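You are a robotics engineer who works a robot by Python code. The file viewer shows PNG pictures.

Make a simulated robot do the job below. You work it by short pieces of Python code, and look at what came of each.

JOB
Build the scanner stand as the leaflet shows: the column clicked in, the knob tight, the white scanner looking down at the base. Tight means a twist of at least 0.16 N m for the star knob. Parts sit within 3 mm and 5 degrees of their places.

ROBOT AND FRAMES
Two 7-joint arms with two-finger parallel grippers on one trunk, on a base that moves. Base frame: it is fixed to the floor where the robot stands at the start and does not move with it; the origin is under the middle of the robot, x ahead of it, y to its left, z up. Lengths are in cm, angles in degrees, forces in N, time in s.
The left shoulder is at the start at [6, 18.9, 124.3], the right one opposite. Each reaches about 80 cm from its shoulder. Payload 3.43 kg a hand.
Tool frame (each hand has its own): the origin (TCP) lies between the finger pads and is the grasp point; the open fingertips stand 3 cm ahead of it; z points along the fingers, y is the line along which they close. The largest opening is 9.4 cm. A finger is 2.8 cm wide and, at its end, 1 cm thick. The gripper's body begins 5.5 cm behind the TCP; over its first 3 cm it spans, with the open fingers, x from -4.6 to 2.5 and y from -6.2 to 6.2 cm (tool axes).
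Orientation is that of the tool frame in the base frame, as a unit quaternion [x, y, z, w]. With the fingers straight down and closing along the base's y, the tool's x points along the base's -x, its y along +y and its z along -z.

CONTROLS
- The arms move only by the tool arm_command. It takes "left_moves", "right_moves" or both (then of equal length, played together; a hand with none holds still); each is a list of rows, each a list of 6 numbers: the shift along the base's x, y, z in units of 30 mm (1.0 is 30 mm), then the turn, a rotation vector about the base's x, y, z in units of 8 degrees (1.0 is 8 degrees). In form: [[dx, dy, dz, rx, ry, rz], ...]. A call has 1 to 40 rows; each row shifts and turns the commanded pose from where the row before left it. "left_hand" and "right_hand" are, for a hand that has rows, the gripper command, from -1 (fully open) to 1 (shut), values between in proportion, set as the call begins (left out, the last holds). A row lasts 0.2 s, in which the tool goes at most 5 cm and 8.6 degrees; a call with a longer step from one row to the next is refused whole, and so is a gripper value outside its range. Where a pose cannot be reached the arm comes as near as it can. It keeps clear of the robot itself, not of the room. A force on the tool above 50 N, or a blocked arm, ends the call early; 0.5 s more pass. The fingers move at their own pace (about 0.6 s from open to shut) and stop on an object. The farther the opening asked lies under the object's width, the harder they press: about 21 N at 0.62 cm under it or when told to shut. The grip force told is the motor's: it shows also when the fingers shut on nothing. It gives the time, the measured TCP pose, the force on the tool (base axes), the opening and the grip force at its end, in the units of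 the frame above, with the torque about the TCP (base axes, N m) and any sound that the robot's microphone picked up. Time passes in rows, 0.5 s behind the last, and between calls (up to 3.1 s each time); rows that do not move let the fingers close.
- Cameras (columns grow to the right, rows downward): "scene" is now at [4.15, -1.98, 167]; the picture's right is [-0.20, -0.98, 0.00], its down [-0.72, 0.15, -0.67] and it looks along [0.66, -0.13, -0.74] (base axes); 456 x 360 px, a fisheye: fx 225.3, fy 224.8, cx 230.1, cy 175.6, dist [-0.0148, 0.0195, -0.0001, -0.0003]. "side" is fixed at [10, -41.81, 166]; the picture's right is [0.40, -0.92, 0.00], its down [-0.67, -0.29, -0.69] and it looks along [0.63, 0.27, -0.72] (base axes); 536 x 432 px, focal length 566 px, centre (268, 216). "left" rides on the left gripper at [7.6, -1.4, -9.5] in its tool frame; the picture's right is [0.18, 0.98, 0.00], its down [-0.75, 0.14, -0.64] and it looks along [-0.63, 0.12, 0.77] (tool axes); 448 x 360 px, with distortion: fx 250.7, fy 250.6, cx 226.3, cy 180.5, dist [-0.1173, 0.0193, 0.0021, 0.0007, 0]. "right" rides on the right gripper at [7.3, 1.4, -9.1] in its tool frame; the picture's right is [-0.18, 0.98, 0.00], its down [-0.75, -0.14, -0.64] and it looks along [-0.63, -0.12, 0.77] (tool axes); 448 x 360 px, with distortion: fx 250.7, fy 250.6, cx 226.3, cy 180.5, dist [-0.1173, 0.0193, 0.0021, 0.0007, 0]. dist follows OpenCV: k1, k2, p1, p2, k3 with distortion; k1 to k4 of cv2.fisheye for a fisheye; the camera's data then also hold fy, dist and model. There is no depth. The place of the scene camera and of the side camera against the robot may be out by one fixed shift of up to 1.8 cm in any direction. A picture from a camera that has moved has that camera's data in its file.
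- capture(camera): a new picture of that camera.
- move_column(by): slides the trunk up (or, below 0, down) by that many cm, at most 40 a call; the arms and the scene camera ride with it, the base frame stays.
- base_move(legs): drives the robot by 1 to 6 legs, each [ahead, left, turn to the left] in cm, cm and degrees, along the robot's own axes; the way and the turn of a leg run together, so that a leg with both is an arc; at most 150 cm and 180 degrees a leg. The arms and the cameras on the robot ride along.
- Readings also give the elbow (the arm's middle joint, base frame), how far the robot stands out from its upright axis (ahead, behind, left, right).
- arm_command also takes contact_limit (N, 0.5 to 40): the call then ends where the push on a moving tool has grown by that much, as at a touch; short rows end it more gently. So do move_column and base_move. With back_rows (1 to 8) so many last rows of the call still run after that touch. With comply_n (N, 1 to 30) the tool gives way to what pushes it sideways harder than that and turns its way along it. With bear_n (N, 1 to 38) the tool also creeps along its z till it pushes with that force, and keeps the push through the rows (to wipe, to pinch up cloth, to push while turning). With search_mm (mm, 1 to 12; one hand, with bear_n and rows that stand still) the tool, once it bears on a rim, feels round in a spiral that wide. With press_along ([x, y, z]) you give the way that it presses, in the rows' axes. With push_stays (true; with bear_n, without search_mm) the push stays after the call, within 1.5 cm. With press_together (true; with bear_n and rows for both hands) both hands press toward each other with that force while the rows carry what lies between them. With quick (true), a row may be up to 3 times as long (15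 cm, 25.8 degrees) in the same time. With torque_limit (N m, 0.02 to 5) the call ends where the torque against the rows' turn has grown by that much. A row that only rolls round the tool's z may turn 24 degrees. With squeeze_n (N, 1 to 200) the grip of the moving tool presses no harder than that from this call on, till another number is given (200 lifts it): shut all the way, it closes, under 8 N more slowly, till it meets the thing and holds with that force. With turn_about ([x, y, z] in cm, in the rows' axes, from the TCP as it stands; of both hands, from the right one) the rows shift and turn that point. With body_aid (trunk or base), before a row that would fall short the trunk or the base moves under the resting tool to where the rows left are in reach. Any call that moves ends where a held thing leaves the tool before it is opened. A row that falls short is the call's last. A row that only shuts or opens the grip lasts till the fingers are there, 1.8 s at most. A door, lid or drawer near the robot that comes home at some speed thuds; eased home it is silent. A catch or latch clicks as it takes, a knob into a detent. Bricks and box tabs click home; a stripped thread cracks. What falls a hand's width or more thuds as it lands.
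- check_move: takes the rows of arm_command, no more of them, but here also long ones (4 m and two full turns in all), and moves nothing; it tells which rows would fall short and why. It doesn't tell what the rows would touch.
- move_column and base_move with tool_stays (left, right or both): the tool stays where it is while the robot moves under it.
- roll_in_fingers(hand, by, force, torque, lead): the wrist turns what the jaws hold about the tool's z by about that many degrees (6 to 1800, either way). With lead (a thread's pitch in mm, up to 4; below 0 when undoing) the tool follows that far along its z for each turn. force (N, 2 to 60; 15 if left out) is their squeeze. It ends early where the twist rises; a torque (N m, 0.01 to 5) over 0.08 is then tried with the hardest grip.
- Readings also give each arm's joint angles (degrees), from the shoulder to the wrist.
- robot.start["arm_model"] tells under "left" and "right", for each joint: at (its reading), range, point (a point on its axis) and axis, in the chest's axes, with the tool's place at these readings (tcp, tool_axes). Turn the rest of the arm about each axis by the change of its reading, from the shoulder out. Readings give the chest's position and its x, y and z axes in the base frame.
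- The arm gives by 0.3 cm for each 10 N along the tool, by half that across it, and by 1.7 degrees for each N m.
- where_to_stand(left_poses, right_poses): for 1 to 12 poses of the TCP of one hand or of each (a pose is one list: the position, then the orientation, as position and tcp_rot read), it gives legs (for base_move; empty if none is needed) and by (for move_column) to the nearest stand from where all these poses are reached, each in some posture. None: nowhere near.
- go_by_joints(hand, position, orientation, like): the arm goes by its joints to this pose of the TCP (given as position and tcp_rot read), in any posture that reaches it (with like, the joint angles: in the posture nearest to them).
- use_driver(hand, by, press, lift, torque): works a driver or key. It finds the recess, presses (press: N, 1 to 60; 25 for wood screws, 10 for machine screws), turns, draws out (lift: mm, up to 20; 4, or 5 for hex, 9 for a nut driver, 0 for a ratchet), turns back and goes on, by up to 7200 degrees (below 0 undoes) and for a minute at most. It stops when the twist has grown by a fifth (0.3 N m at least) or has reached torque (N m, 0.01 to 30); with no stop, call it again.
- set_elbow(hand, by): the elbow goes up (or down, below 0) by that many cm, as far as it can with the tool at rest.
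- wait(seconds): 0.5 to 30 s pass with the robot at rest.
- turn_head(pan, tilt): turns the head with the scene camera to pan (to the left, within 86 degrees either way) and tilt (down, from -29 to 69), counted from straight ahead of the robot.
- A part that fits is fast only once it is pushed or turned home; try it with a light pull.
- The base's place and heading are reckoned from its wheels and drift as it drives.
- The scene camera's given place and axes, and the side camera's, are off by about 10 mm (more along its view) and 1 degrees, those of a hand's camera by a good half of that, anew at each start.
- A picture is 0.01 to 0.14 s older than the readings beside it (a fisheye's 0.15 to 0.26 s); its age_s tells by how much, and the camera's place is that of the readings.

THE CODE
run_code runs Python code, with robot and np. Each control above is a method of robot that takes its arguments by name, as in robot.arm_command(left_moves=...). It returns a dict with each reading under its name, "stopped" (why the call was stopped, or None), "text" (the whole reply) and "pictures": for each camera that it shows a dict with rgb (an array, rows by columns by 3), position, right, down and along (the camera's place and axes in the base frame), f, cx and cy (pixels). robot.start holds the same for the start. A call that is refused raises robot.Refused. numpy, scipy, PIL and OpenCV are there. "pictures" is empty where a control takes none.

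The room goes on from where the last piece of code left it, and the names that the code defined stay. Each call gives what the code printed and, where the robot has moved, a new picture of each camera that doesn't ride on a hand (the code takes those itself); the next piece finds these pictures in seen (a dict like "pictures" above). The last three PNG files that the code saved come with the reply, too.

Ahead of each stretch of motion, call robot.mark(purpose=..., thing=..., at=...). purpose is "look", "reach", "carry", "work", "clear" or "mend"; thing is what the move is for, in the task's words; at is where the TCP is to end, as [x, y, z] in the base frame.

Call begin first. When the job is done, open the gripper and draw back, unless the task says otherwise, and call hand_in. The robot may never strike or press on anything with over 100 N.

Request:
begin()

```text
The code runs in /workdir/runs/start0.
time_s: 0.0
left_position: [38.51, 20.88, 104.08]
left_tcp_rot: [0.0, 1.0, 0.0, -0.001]
left_ft_force: [0.3, 0.2, -0.2]
left_moment: [0.03, -0.02, -0.01]
left_grip_width: 9.4
left_gripper_force: 0.0
left_joint angles: [3.6, 18.4, 26.1, 112.3, 0.0, 23.2, -3.6]
left_elbow: [24.66, 20.09, 148.24]
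right_position: [32.56, -12.75, 109.01]
right_tcp_rot: [-0.001, 1.0, 0.0, 0.0]
right_ft_force: [1.3, -0.5, -0.1]
right_moment: [-0.05, 0.03, 0.0]
right_grip_width: 9.4
right_gripper_force: 0.1
right_joint angles: [-13.1, 10.0, 15.3, 129.9, 0.0, 24.8, 13.1]
right_elbow: [18.21, -15.89, 152.91]
trunk travel left (down, up): [-81.5, 17.5]
robot x, y, heading: [0.26, -0.12, -0.2]
stands out: [43.2, 23.0, 27.1, 26.7]
chest position: [0.12, -0.07, 124.29]
chest axes: [[1.0, 0.0, -0.0012], [0.0, 1.0, -0.0002], [0.0012, 0.0002, 1.0]]
head pan, tilt: [-11.4, 47.6]
at 0 s; pictures: scene, side
```

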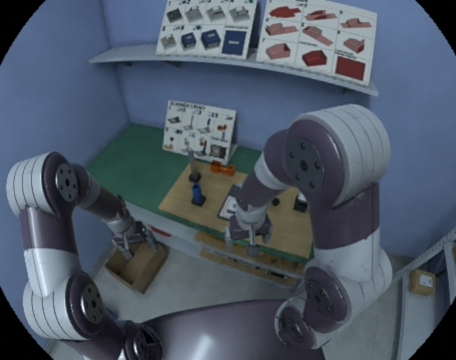

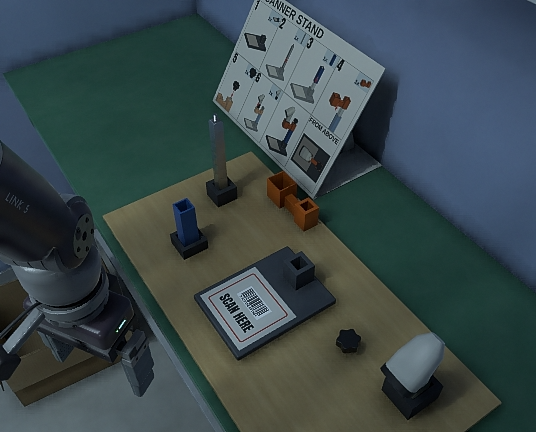

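```python
from PIL import Image
import cv2
print(robot.start.keys())
P=robot.start['pictures']
for k,v in P.items():
    print(k,{a:(b if a!='rgb' else b.shape) for a,b in v.items()})
def crop(rgb,box,s,name):
    im=Image.fromarray(rgb).crop(box); im=im.resize((int(im.width*s),int(im.height*s)),Image.LANCZOS); im.save(name)
crop(P['side']['rgb'],(200,0,400,210),5,'a.png')
crop(P['scene']['rgb'],(150,90,330,260),6,'b.png')
print(robot.start['arm_model'])
```

```text
dict_keys(['stopped', 'text', 'time_s', 'left_position', 'left_tcp_rot', 'left_ft_force', 'left_moment', 'left_grip_width', 'left_gripper_force', 'left_joint angles', 'left_elbow', 'right_position', 'right_tcp_rot', 'right_ft_force', 'right_moment', 'right_grip_width', 'right_gripper_force', 'right_joint angles', 'right_elbow', 'trunk travel left (down, up)', 'robot x, y, heading', 'stands out', 'chest position', 'chest axes', 'head pan, tilt', 'pictures', 'arm_model'])
scene {'position': array([  4.15,  -1.98, 167.  ]), 'right': array([-1.983e-01, -9.801e-01,  5.000e-04]), 'down': array([-0.7245,  0.1463, -0.6736]), 'along': array([ 0.6602, -0.1339, -0.7391]), 'f': 225.3, 'cx': 230.1, 'cy': 175.6, 'fy': 224.8, 'dist': array([-0.0148,  0.0195, -0.0001, -0.0003]), 'model': 'fisheye', 'age_s': 0.228, 'rgb': (360, 456, 3)}
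right {'position': array([ 25.43, -11.34, 118.25]), 'right': array([ 1.847e-01,  9.828e-01, -4.000e-04]), 'down': array([ 0.7533, -0.1414,  0.6422]), 'along': array([ 0.6311, -0.1189, -0.7665]), 'f': 250.7, 'cx': 226.3, 'cy': 180.5, 'fy': 250.6, 'dist': array([-0.1173,  0.0193,  0.0021,  0.0007,  0.    ]), 'model': 'radial', 'age_s': 0.046, 'rgb': (360, 448, 3)}
left {'position': array([ 30.84,  19.41, 113.57]), 'right': array([-1.833e-01,  9.830e-01, -1.000e-04]), 'down': array([0.7547, 0.1407, 0.6409]), 'along': array([ 0.6301,  0.1174, -0.7677]), 'f': 250.7, 'cx': 226.3, 'cy': 180.5, 'fy': 250.6, 'dist': array([-0.1173,  0.0193,  0.0021,  0.0007,  0.    ]), 'model': 'radial', 'age_s': 0.022, 'rgb': (360, 448, 3)}
side {'position': array([ 10.  , -41.81, 166.  ]), 'right': array([ 0.3964, -0.9181,  0.    ]), 'down': array([-0.6652, -0.2872, -0.6892]), 'along': array([ 0.6327,  0.2732, -0.7246]), 'f': 566.5, 'cx': 268.0, 'cy': 216.0, 'age_s': 0.114, 'rgb': (432, 536, 3)}
{'left': {'at': [3.56, 18.43, 26.13, 112.25, 0.0, 23.17, -3.56], 'range': [[-129.0, 129.0], [-18.0, 155.0], [-26.0, 95.0], [2.0, 147.0], [-164.0, 164.0], [-115.0, 55.0], [-172.0, 172.0]], 'point': [[5.86, 18.86, -9.95], [5.84, 18.85, 0.05], [10.83, 19.16, 15.12], [24.41, 20.01, 24.02], [31.0, 20.42, 17.43], [38.25, 20.87, 0.54], [38.26, 20.87, -6.46]], 'axis': [[-0.0012, -0.0002, 1.0], [-0.0621, 0.9981, 0.0001], [-0.0621, 0.9981, 0.0001], [-0.0621, 0.9981, 0.0001], [-0.3942, -0.0247, 0.9187], [-0.0621, 0.9981, 0.0002], [-0.0016, -0.0003, 1.0]], 'slides': [False, False, False, False, False, False, False], 'tcp': [38.28, 20.88, -19.96], 'tool_axes': [[-1.0, 0.0, -0.0016], [0.0, 1.0, 0.0003], [0.0016, 0.0003, -1.0]]}, 'right': {'at': [-13.05, 9.95, 15.32, 129.87, -0.02, 24.83, 13.07], 'range': [[-129.0, 129.0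], [-18.0, 155.0], [-26.0, 95.0], [2.0, 147.0], [-164.0, 164.0], [-115.0, 55.0], [-172.0, 172.0]], 'point': [[5.86, -18.91, -9.96], [5.84, -18.91, 0.04], [8.5, -18.29, 15.68], [18.14, -16.06, 28.57], [24.76, -14.52, 22.18], [32.31, -12.77, 5.51], [32.32, -12.77, -1.49]], 'axis': [[0.0012, 0.0002, -1.0], [-0.2259, 0.9742, -0.0001], [-0.2259, 0.9742, -0.0001], [-0.2259, 0.9742, -0.0001], [0.4106, 0.0952, -0.9068], [-0.2262, 0.9741, -0.0002], [0.0017, 0.0002, -1.0]], 'slides': [False, False, False, False, False, False, False], 'tcp': [32.35, -12.77, -14.99], 'tool_axes': [[-1.0, 0.0, -0.0017], [0.0, 1.0, 0.0002], [0.0017, 0.0002, -1.0]]}}
at 0 s; pictures: a.png, b.png
```

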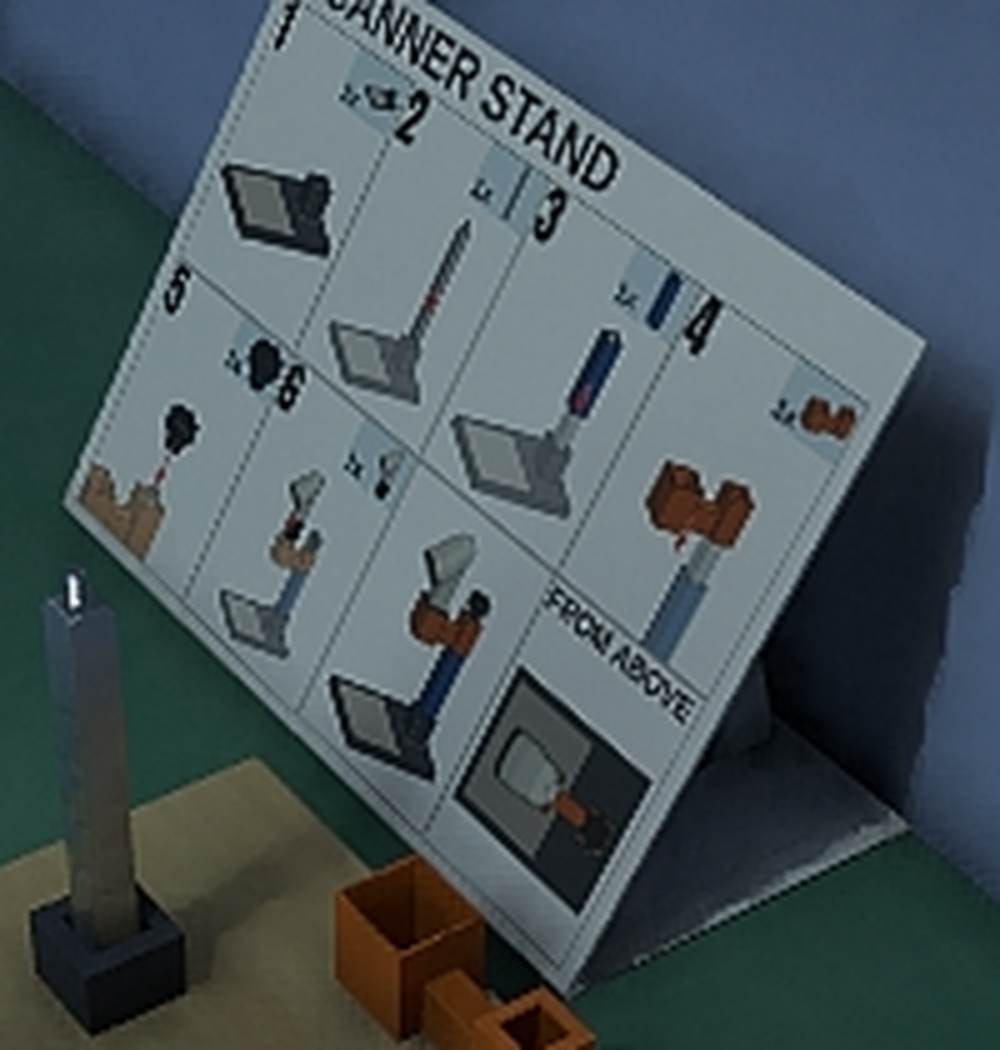

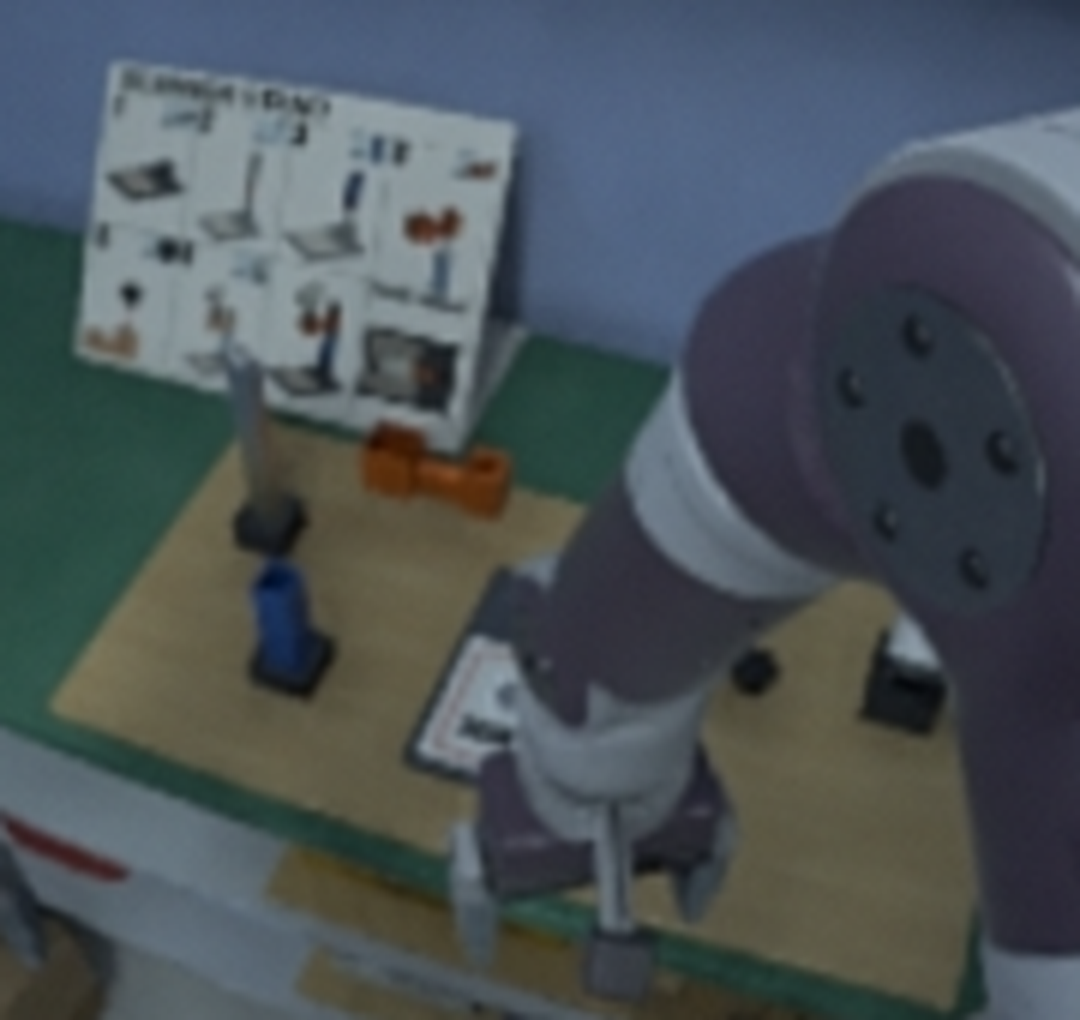

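```python
crop(P['side']['rgb'],(150,100,470,432),3.5,'a.png')
crop(P['left']['rgb'],(0,0,448,360),2.5,'b.png')
crop(P['right']['rgb'],(0,0,448,360),2.5,'c.png')
```

```text
at 0 s; pictures: a.png, b.png, c.png
```

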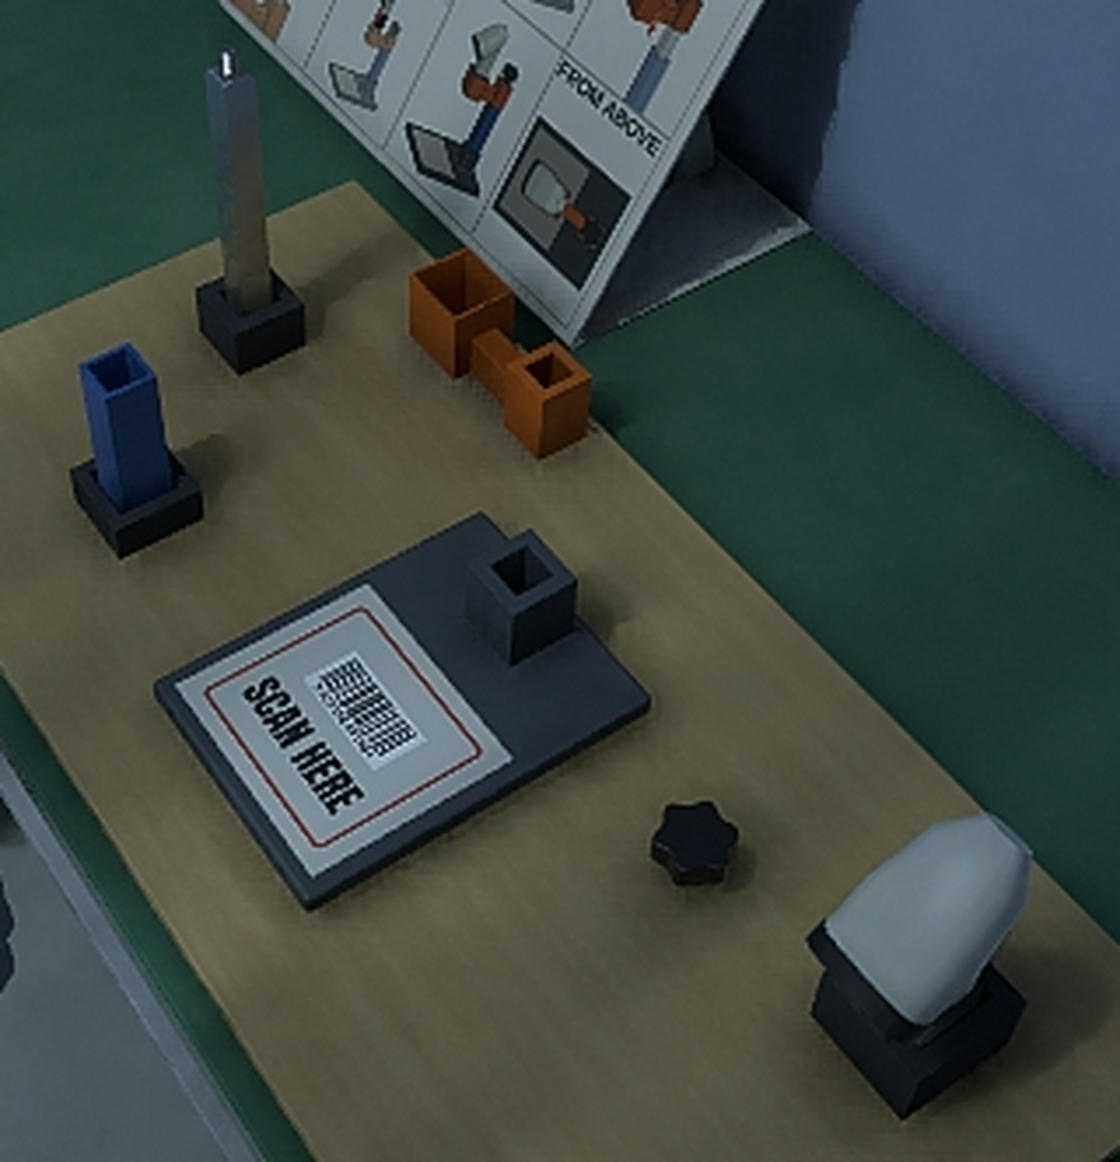

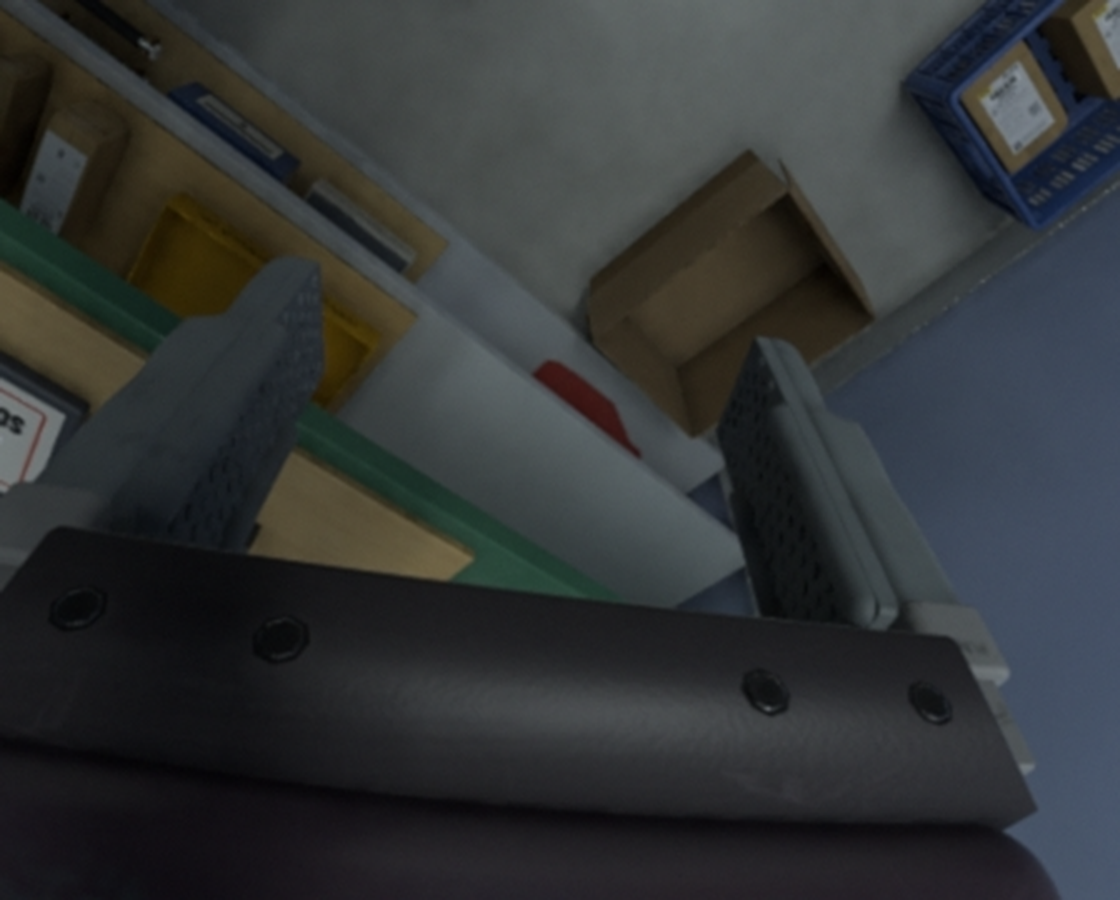

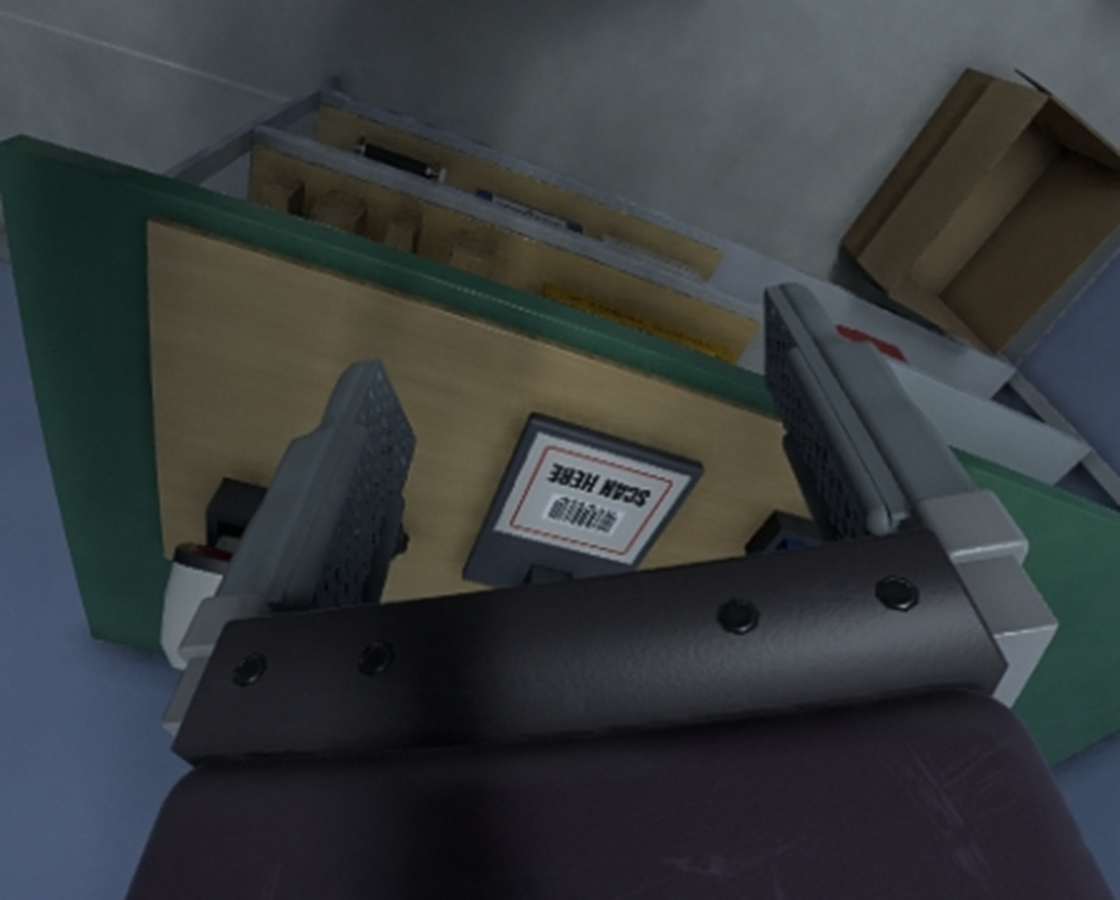

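```python
from scipy.spatial.transform import Rotation as Rot
def K_of(c): return np.array([[c['f'],0,c['cx']],[0,c.get('fy',c['f']),c['cy']],[0,0,1.]])
def R_of(c):
    M=np.array([c['right'],c['down'],c['along']],float).T
    U,S,Vt=np.linalg.svd(M); return U@Vt
def ray(c,u,v):
    K=K_of(c); p=np.array([[[u,v]]],float)
    m=c.get('model')
    if m=='fisheye': q=cv2.fisheye.undistortPoints(p,K,np.array(c['dist'],float))[0,0]
    elif m=='radial': q=cv2.undistortPointsIter(p,K,np.array(c['dist'],float),None,None,(3,100,1e-9))[0,0] if hasattr(cv2,'undistortPointsIter') else cv2.undistortPoints(p,K,np.array(c['dist'],float))[0,0]
    else: q=np.array([(u-c['cx'])/c['f'],(v-c['cy'])/c['f']])
    d=R_of(c)@np.array([q[0],q[1],1.]); return np.array(c['position'],float),d/np.linalg.norm(d)
def proj(c,pts):
    pts=np.atleast_2d(np.array(pts,float)); q=(pts-c['position'])@R_of(c); K=K_of(c); m=c.get('model')
    if m=='fisheye': return cv2.fisheye.projectPoints(q.reshape(-1,1,3),np.zeros(3),np.zeros(3),K,np.array(c['dist'],float))[0].reshape(-1,2)
    return cv2.projectPoints(q.reshape(-1,1,3),np.zeros(3),np.zeros(3),K,np.array(c['dist'],float) if m=='radial' else None)[0].reshape(-1,2)
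def tri(*obs):
    A=np.zeros((3,3));b=np.zeros(3);rs=[ray(*o) for o in obs]
    for o,d in rs:
        M=np.eye(3)-np.outer(d,d);A+=M;b+=M@o
    p=np.linalg.solve(A,b)
    return p,[round(float(np.linalg.norm(np.cross(p-o,d))),2) for o,d in rs]
def onz(c,u,v,z):
    o,d=ray(c,u,v); return o+d*(z-o[2])/d[2]
np.set_printoptions(precision=2,suppress=True)
S=lambda u,v:(P['side'],u/3.5+150-.5,v/3.5+100-.5)
Rr=lambda u,v:(P['right'],u/2.5-.5,v/2.5-.5)
Ll=lambda u,v:(P['left'],u/2.5-.5,v/2.5-.5)
Sc=lambda u,v:(P['scene'],u/6+150-.5,v/6+90-.5)
print('base NL',tri(S(155,685),Rr(703,463),Sc(405,760)))
print('base NR',tri(S(305,897),Rr(532,413)))
print('base FR',tri(S(650,700),Rr(464,575)))
print('board NL',tri((P['side'],103,217),Ll(473,557),Sc(52,708)))
print('board NR',tri(Rr(149,220),Sc(950,1008)))
print('col top',tri(S(226,52),Sc(232,345)))
print('sleeve top',tri(S(118,368),Sc(277,577)))
print('knob',tri(S(695,835),Sc(755,668)))
print('brk small',tri(S(549,372),Sc(485,462)))
print('brk big',tri(S(462,283),Sc(393,440)))
```

```text
base NL (array([57.76, -6.75, 83.07]), [1.34, 0.44, 0.94])
base NR (array([ 51.09, -18.48,  82.82]), [0.42, 0.42])
base FR (array([ 69.71, -29.4 ,  80.74]), [0.3, 0.3])
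board NL (array([67.44, 19.37, 83.02]), [1.28, 0.36, 1.12])
board NR (array([ 32.58, -43.58,  74.38]), [1.27, 1.27])
col top (array([ 84.23,   1.34, 102.3 ]), [0.96, 0.96])
sleeve top (array([68.67,  0.37, 93.21]), [1.09, 1.09])
knob (array([ 59.75, -34.3 ,  84.38]), [1.05, 1.05])
brk small (array([ 83.38, -17.98,  86.67]), [1.04, 1.04])
brk big (array([ 87.91, -10.81,  86.64]), [1.26, 1.26])
at 0 s; pictures: none, as the robot has not moved
```

```python
def cap(name,n=1):
    acc=None
    for i in range(n):
        r=robot.capture(camera=name); c=r['pictures'][name]
        acc=c['rgb'].astype(float) if acc is None else acc+c['rgb']
    c=dict(c); c['rgbf']=acc/n; c['rgb']=np.clip(acc/n+.5,0,255).astype(np.uint8); return c
side0=cap('side',6)
def gam(rgb,g=0.6,k=1.0): return (np.clip(k*rgb.astype(float)/255,0,1)**g*255).astype(np.uint8)
src=np.float32([[200+300/5,-45/5],[200+925/5,345/5],[200+568/5,992/5],[200+65/5,503/5]])-.5
dst=np.float32([[0,0],[1500,0],[1500,1060],[0,1060]])
H=cv2.getPerspectiveTransform(src,dst)
Image.fromarray(gam(cv2.warpPerspective(side0['rgb'],H,(1500,1060),flags=cv2.INTER_CUBIC),0.8,1.6)).save('a.png')
crop(gam(side0['rgb'],0.6,1.3),(320,310,470,432),8,'b.png')
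crop(gam(side0['rgb'],0.6,1.3),(160,105,340,300),6,'c.png')
```

```text
at 0 s; pictures: a.png, b.png, c.png
```

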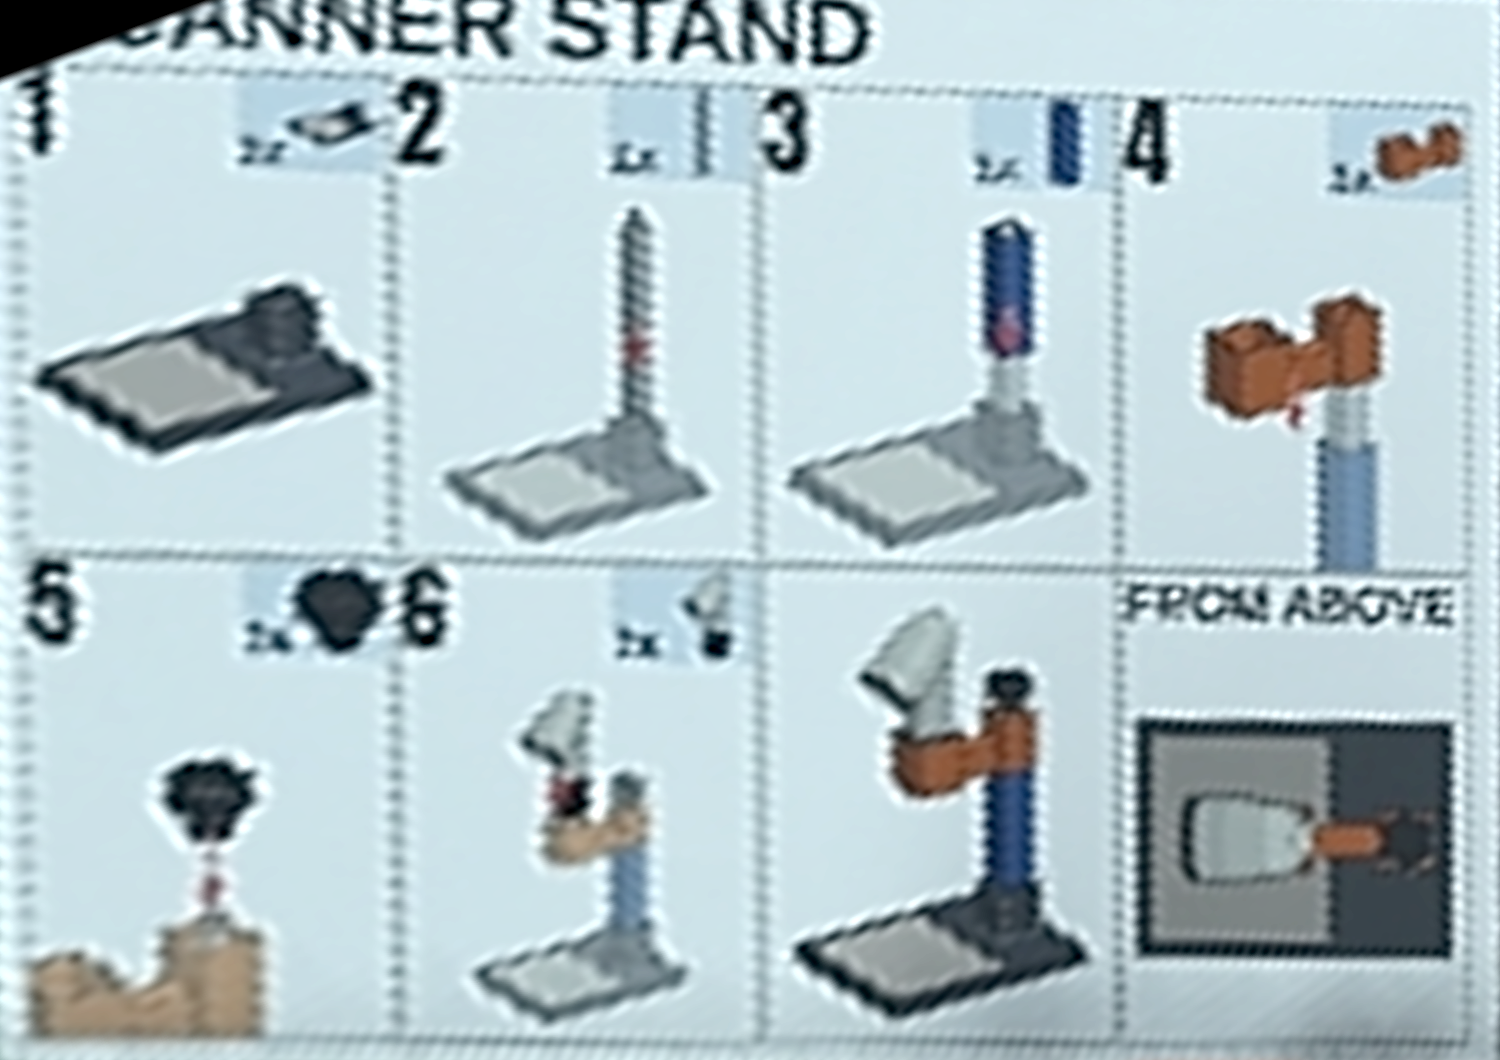

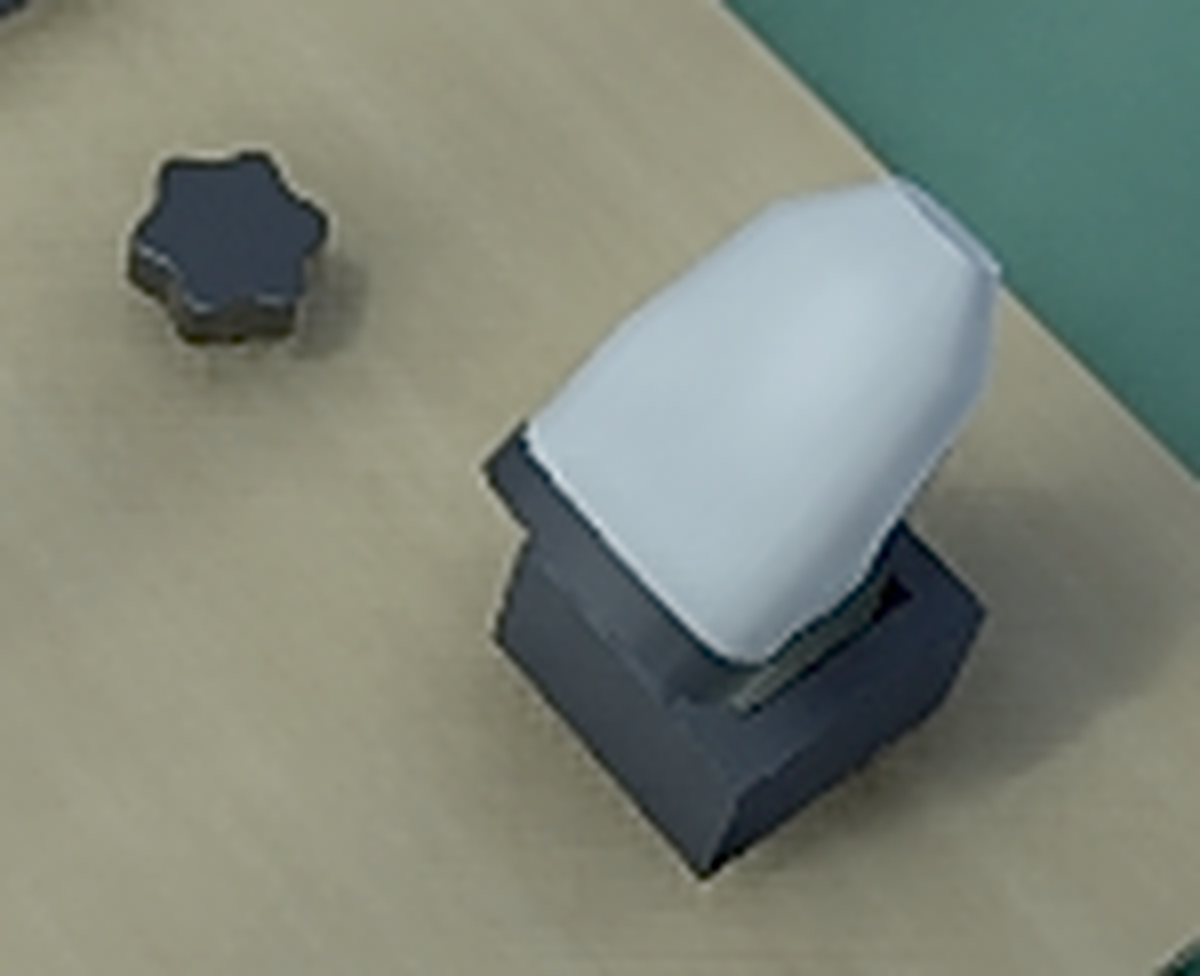

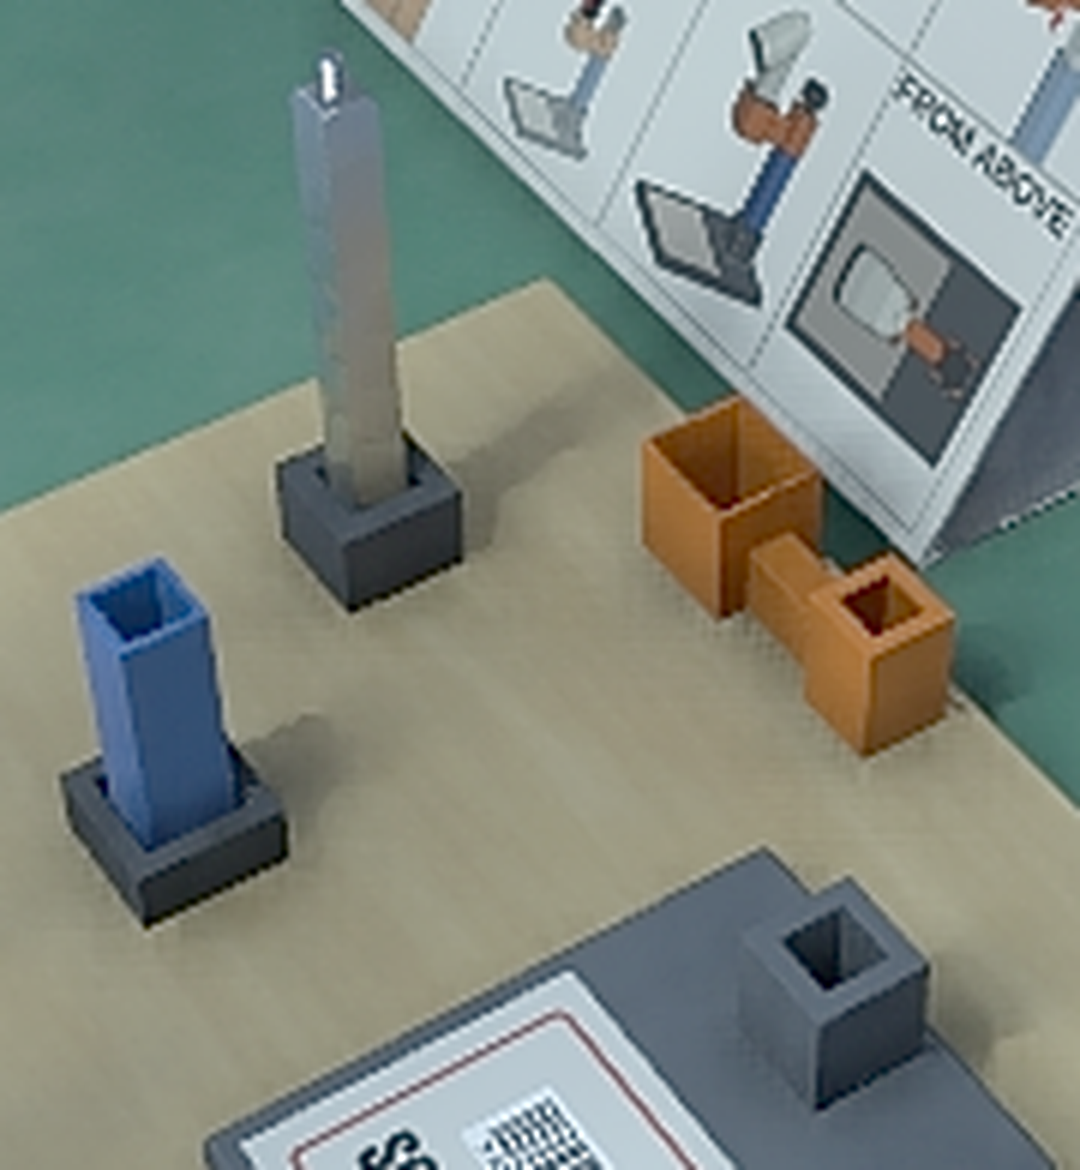

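```python
from scipy.optimize import least_squares
def rz(a): a=np.radians(a); return np.array([[np.cos(a),-np.sin(a),0],[np.sin(a),np.cos(a),0],[0,0,1]])
# corner names: local x = into the table, local y = left
CN={'left':(-1,1),'near':(-1,-1),'right':(1,-1),'far':(1,1)}
def fitbox(c,top,bot,z0,f=lambda u,v:(u/6+160,v/6+105),ztop=None):
    def res(p):
        x,y,a,w,l,h=p; r=[]
        for D,z in((top,z0+h),(bot,z0)):
            for k,uv in D.items():
                s=CN[k]; q=np.array([x,y,z])+rz(a)@[s[0]*w/2,s[1]*l/2,0]
                r+=list(proj(c,q)[0]-f(*uv))
        if ztop is not None: r.append(10*(z0+h-ztop))
        return r
    s=least_squares(res,[70,-10,-28,4,4,4]); return s.x,round(float(np.abs(s.fun).max()),2)
Z=82
c=side0
print('colholder',fitbox(c,dict(left=(275,465),near=(343,543),right=(462,492)),dict(near=(352,612),right=(464,558),left=(282,535)),Z))
print('slvholder',fitbox(c,dict(left=(60,777),near=(140,880),right=(288,815)),dict(near=(147,928),right=(289,858)),Z))
print('cup',fitbox(c,dict(left=(642,443),far=(742,397),right=(822,468),near=(720,517)),dict(near=(720,618),left=(645,540)),Z))
print('collar',fitbox(c,dict(left=(806,595),far=(890,553),right=(955,617),near=(870,660)),dict(near=(865,757),right=(947,712)),Z))
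print('socket',fitbox(c,dict(left=(742,930),far=(850,877),right=(930,965),near=(820,1022)),dict(near=(818,1110),right=(922,1050)),Z+1.2))
print('sockhole',fitbox(c,dict(left=(781,938),far=(843,907),right=(889,958),near=(826,991)),{},Z,ztop=87.4))
print('collarhole',fitbox(c,dict(left=(840,600),far=(889,577),right=(925,612),near=(878,636)),{},Z,ztop=86.6))
for zt in (90,91,92,93):
    print('sleeve',fitbox(c,dict(left=(77,596),far=(161,558),right=(210,613),near=(124,655)),{},Z,ztop=zt))
for zt in (99,100,101,102):
    print('coltop',fitbox(c,dict(left=(292,95),right=(378,100),near=(325,122)),{},Z,ztop=zt))
f35=lambda u,v:(u/3.5+150,v/3.5+100)
print('plate',fitbox(c,dict(left=(153,685),far=(482,510),right=(652,700),near=(305,899)),dict(near=(308,914)),Z,f=f35))
f8=lambda u,v:(u/8+320,v/8+310)
print('scanholder',fitbox(c,dict(right=(988,610),near=(737,795),left=(522,548)),dict(near=(702,882),left=(493,637)),Z,f=f8))
print('knob',onz(c,*f8(232,232),84.3),onz(c,*f8(135,235),84.3),onz(c,*f8(330,228),84.3))
for uv in((103,217),(252,152),(500,402),(5,73),(245,432),(313,198),(213,100),(382,166)):print(uv,onz(c,*uv,Z))
```

```text
colholder (array([ 84.86,   1.07, -32.38,   4.67,   4.7 ,   3.31]), 0.25)
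slvholder (array([ 70.16,   0.76, -33.  ,   5.23,   5.38,   2.21]), 0.5)
cup (array([ 89.47, -10.62, -31.59,   4.21,   4.55,   4.73]), 0.25)
collar (array([ 84.82, -17.8 , -32.29,   3.47,   3.56,   4.63]), 0.15)
socket (array([ 70.28, -21.84, -33.51,   3.92,   4.08,   4.2 ]), 0.29)
sockhole (array([ 70.25, -21.81, -33.91,   2.25,   2.34,   5.4 ]), 0.07)
collarhole (array([ 84.88, -17.87, -32.37,   1.96,   2.  ,   4.6 ]), 0.14)
sleeve (array([ 72.5 ,   2.44, -31.48,   3.05,   3.07,   8.  ]), 0.13)
sleeve (array([ 71.68,   1.86, -31.48,   3.01,   3.03,   9.  ]), 0.13)
sleeve (array([ 70.86,   1.28, -31.48,   2.97,   2.99,  10.  ]), 0.13)
sleeve (array([ 70.03,   0.7 , -31.48,   2.93,   2.95,  11.  ]), 0.13)
coltop (array([ 87.82,   2.82, -29.2 ,   2.05,   1.89,  17.  ]), 0.18)
coltop (array([ 86.66,   2.16, -29.2 ,   2.02,   1.86,  18.  ]), 0.18)
coltop (array([ 85.5 ,   1.49, -29.2 ,   1.99,   1.84,  19.  ]), 0.18)
coltop (array([ 84.34,   0.82, -29.2 ,   1.96,   1.81,  20.  ]), 0.18)
plate (array([ 63.75, -17.96, -32.84,  20.5 ,  14.84,   1.25]), 0.63)
scanholder (array([ 56.73, -45.98, -32.82,   6.51,   5.93,   3.72]), 0.2)
knob [ 60.93 -34.37  84.3 ] [ 60.07 -32.56  84.3 ] [ 61.82 -36.2   84.3 ]
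(103, 217) [69.73 20.7  82.  ]
(252, 152) [100.49   1.26  82.  ]
(500, 402) [ 60.94 -59.22  82.  ]
(5, 73) [104.07  75.95  82.  ]
(245, 432) [ 40.88 -24.71  82.  ]
(313, 198) [ 91.93 -16.78  82.  ]
(213, 100) [115.16  18.82  82.  ]
(382, 166) [107.6  -27.41  82.  ]
at 0 s; pictures: none, as the robot has not moved
```

```python
TH=-32.5
def al(p): return rz(TH).T@np.array(p,float)
def xy(a,l,z): return rz(TH)@np.array([a,l,z],float)
for n,o in dict(up=(Ll(416,318),Rr(757,322)),low=(Ll(448,243),Rr(722,250)),box1=(Ll(752,150),Rr(968,68)),box2=(Ll(590,280),Rr(840,243)),upL=(Ll(742,540),Rr(1088,447)),lowL=(Ll(722,462),Rr(1015,368))).items():
    p,e=tri(*o); print(n,al(p),e)
print('foot',al(onz(*Rr(333,82),0)))
print('edge',al(onz(*Rr(20,135),79)),al(onz(*Rr(500,285),79)),al(onz(*Ll(620,600),79)))
def Rtool(yaw,pitch=0):
    # fingers down, tipped forward by pitch, heading yaw
    return Rot.from_euler('z',yaw,degrees=True)*Rot.from_euler('y',-pitch,degrees=True)*Rot.from_quat([0,1,0,0])
def pose(a,l,z,yaw=0,pitch=0): return list(xy(a,l,z))+list(Rtool(TH+yaw,pitch).as_quat())
L=[pose(71,46.5,100),pose(71,19.3,108),pose(58.7,38.3,92),pose(71,19.3,116),pose(81,34.5,86,-90),pose(67,19.3,110)]
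Rp=[pose(69.8,3.7,86),pose(71,19.3,108),pose(72.5,-8.3,94),pose(62.5,19.3,118)]
print(robot.where_to_stand(left_poses=L,right_poses=Rp))
sc=cap('scene',4); crop(gam(sc['rgb'],.7,1.2),(0,0,456,360),3,'a.png')
for uv in ((90,61),(378,93),(230,62)):
    o,d=ray(sc,*uv); 
    for a in (80,85,90): 
        t=(a-al(o)[0])/al(d)[0]; print(uv,al(o+t*d))
```

```text
up [56.43 44.38 40.5 ] [0.44, 0.44]
low [56.26 44.5  14.49] [0.43, 0.43]
box1 [12.5  75.7  -4.31] [0.54, 0.54]
box2 [49.31 70.62  0.96] [0.45, 0.45]
upL [ 51.04 104.68  45.84] [0.01, 0.01]
lowL [ 52.61 109.75  19.23] [1.3, 1.3]
foot [ 57.29 -27.35   0.  ]
edge [ 46.59 -25.35  79.  ] [46.08  6.65 79.  ] [46.06 67.95 79.  ]
{'stopped': None, 'text': 'legs: [[30.0, 0.0, 0.0], [0.0, 0.0, -30.0]]\nby: 0.0', 'legs': [[30.0, 0.0, 0.0], [0.0, 0.0, -30.0]], 'by': 0.0, 'pictures': {}}
(90, 61) [ 80.   111.48 138.98]
(90, 61) [ 85.   118.83 137.13]
(90, 61) [ 90.   126.18 135.27]
(378, 93) [ 80.   -23.84 140.84]
(378, 93) [ 85.   -25.46 139.11]
(378, 93) [ 90.   -27.07 137.37]
(230, 62) [ 80.    29.64 139.75]
(230, 62) [ 85.    31.56 137.94]
(230, 62) [ 90.    33.49 136.14]
at 0 s; pictures: scene, side, a.png
```

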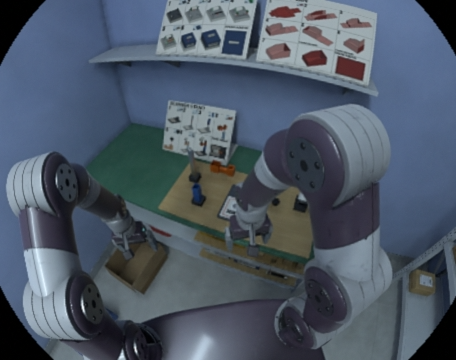

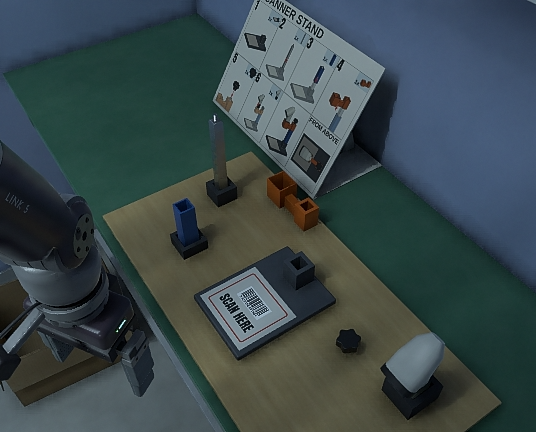

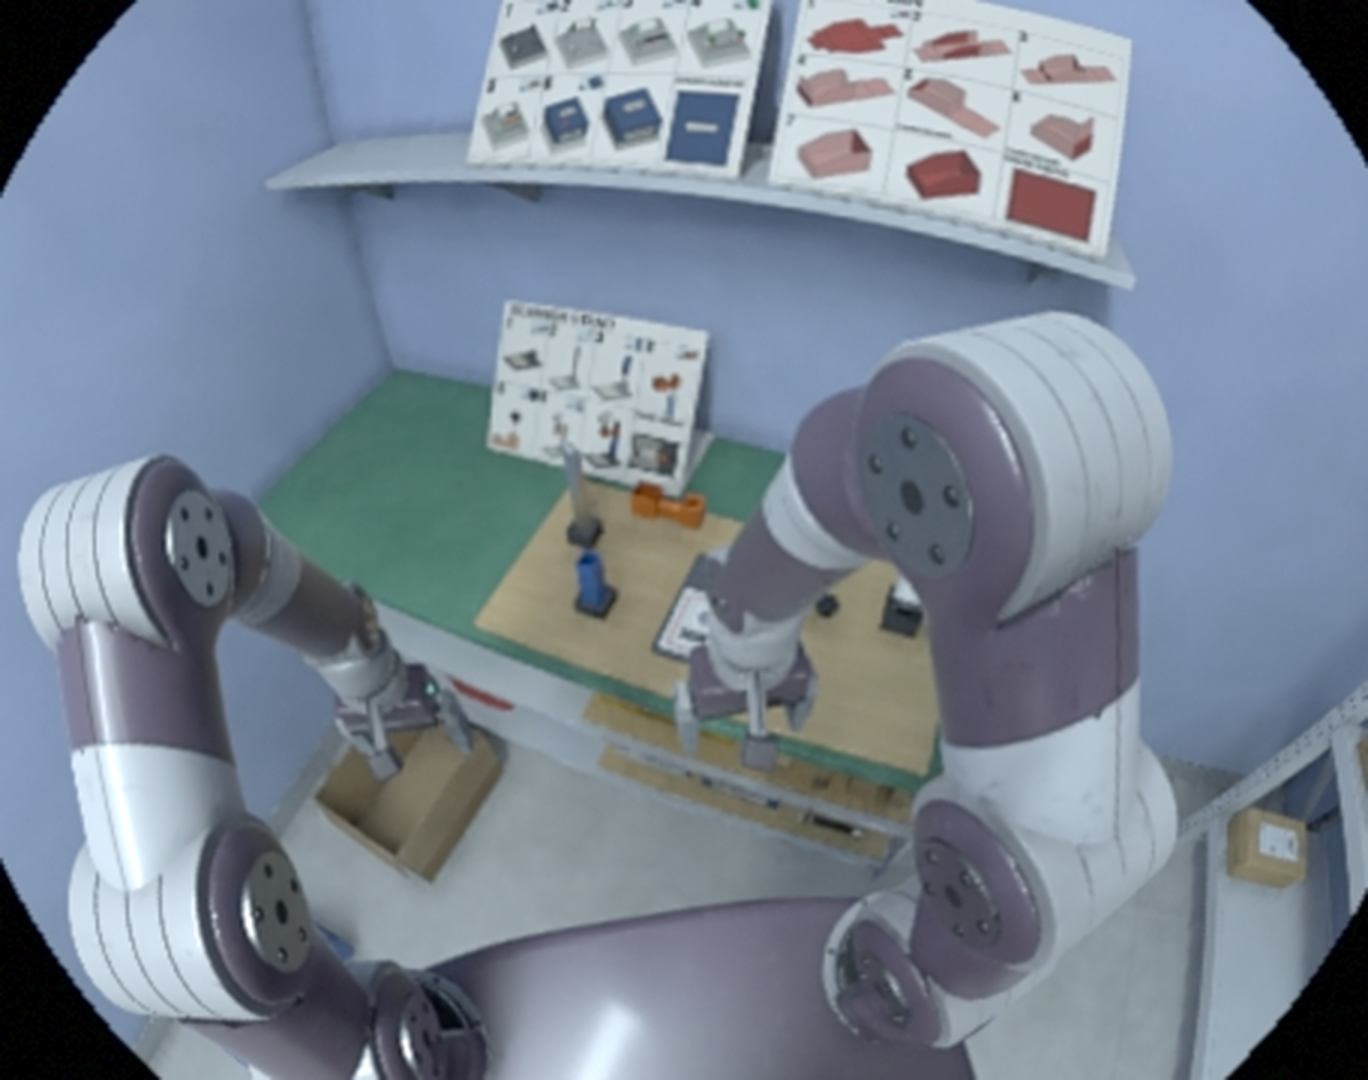

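```python
def show(r,hands=('left','right')):
    for h in hands:
        R=Rot.from_quat(r[h+'_tcp_rot']); e=(Rot.from_euler('z',-TH,degrees=True)*R*Rot.from_quat([0,1,0,0]).inv()).as_euler('ZYX',degrees=True)
        print(h,'xyz',r[h+'_position'],'al',al(r[h+'_position']),'ypr',e,'F',r[h+'_ft_force'],'M',r[h+'_moment'],'w',r[h+'_grip_width'],'gf',r[h+'_gripper_force'],'q',r[h+'_joint angles'])
    print('t',r['time_s'],'stopped',r['stopped'],'chest',r['chest position'])
    known=set(robot.start.keys())
    for k in r:
        if k not in known: print('  ',k,':',r[k])
side_start=side0; scene_start=sc
robot.mark(purpose='reach',thing='column',at=[float(v) for v in xy(61.5,40,104)])
r=robot.base_move(legs=[[27.4,11.9,-32.3]])
print(r['text']); show(r)
l1=cap('left',3); r1=cap('right',3)
crop(gam(l1['rgb'],.7,1.2),(0,0,448,280),3,'a.png');crop(gam(r1['rgb'],.7,1.2),(0,0,448,280),3,'b.png')
```

```text
time_s: 2.7
left_position: [72.55, -0.59, 104.05]
left_tcp_rot: [0.288, 0.957, 0.0, -0.001]
left_ft_force: [-0.4, -0.9, 0.2]
left_moment: [-0.01, 0.03, -0.01]
left_grip_width: 9.4
left_gripper_force: 0.2
left_joint angles: [3.6, 18.4, 26.1, 112.2, 0.0, 23.2, -3.6]
left_elbow: [60.35, 6.44, 148.35]
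right_position: [49.01, -25.16, 109.09]
right_tcp_rot: [0.288, 0.958, 0.001, -0.001]
right_ft_force: [0.1, 0.1, 0.5]
right_moment: [0.01, -0.02, 0.0]
right_grip_width: 9.4
right_gripper_force: 0.1
right_joint angles: [-13.1, 9.9, 15.3, 129.9, 0.0, 24.9, 13.1]
right_elbow: [35.18, -19.95, 152.72]
trunk travel left (down, up): [-81.5, 17.5]
robot x, y, heading: [28.63, 3.67, -33.5]
stands out: [43.1, 26.3, 27.1, 26.7]
chest position: [29.03, 3.35, 124.21]
chest axes: [[0.8335, -0.5525, -0.001], [0.5525, 0.8335, -0.0003], [0.001, -0.0004, 1.0]]
head pan, tilt: [-11.4, 47.6]
left xyz [72.55, -0.59, 104.05] al [ 61.51  38.48 104.05] ypr [-1.    0.11 -0.03] F [-0.4, -0.9, 0.2] M [-0.01, 0.03, -0.01] w 9.4 gf 0.2 q [3.6, 18.4, 26.1, 112.2, 0.0, 23.2, -3.6]
right xyz [49.01, -25.16, 109.09] al [ 54.85   5.11 109.09] ypr [-0.96  0.14  0.08] F [0.1, 0.1, 0.5] M [0.01, -0.02, 0.0] w 9.4 gf 0.1 q [-13.1, 9.9, 15.3, 129.9, 0.0, 24.9, 13.1]
t 2.7 stopped None chest [29.03, 3.35, 124.21]
at 3 s; pictures: scene, side, a.png, b.png
```

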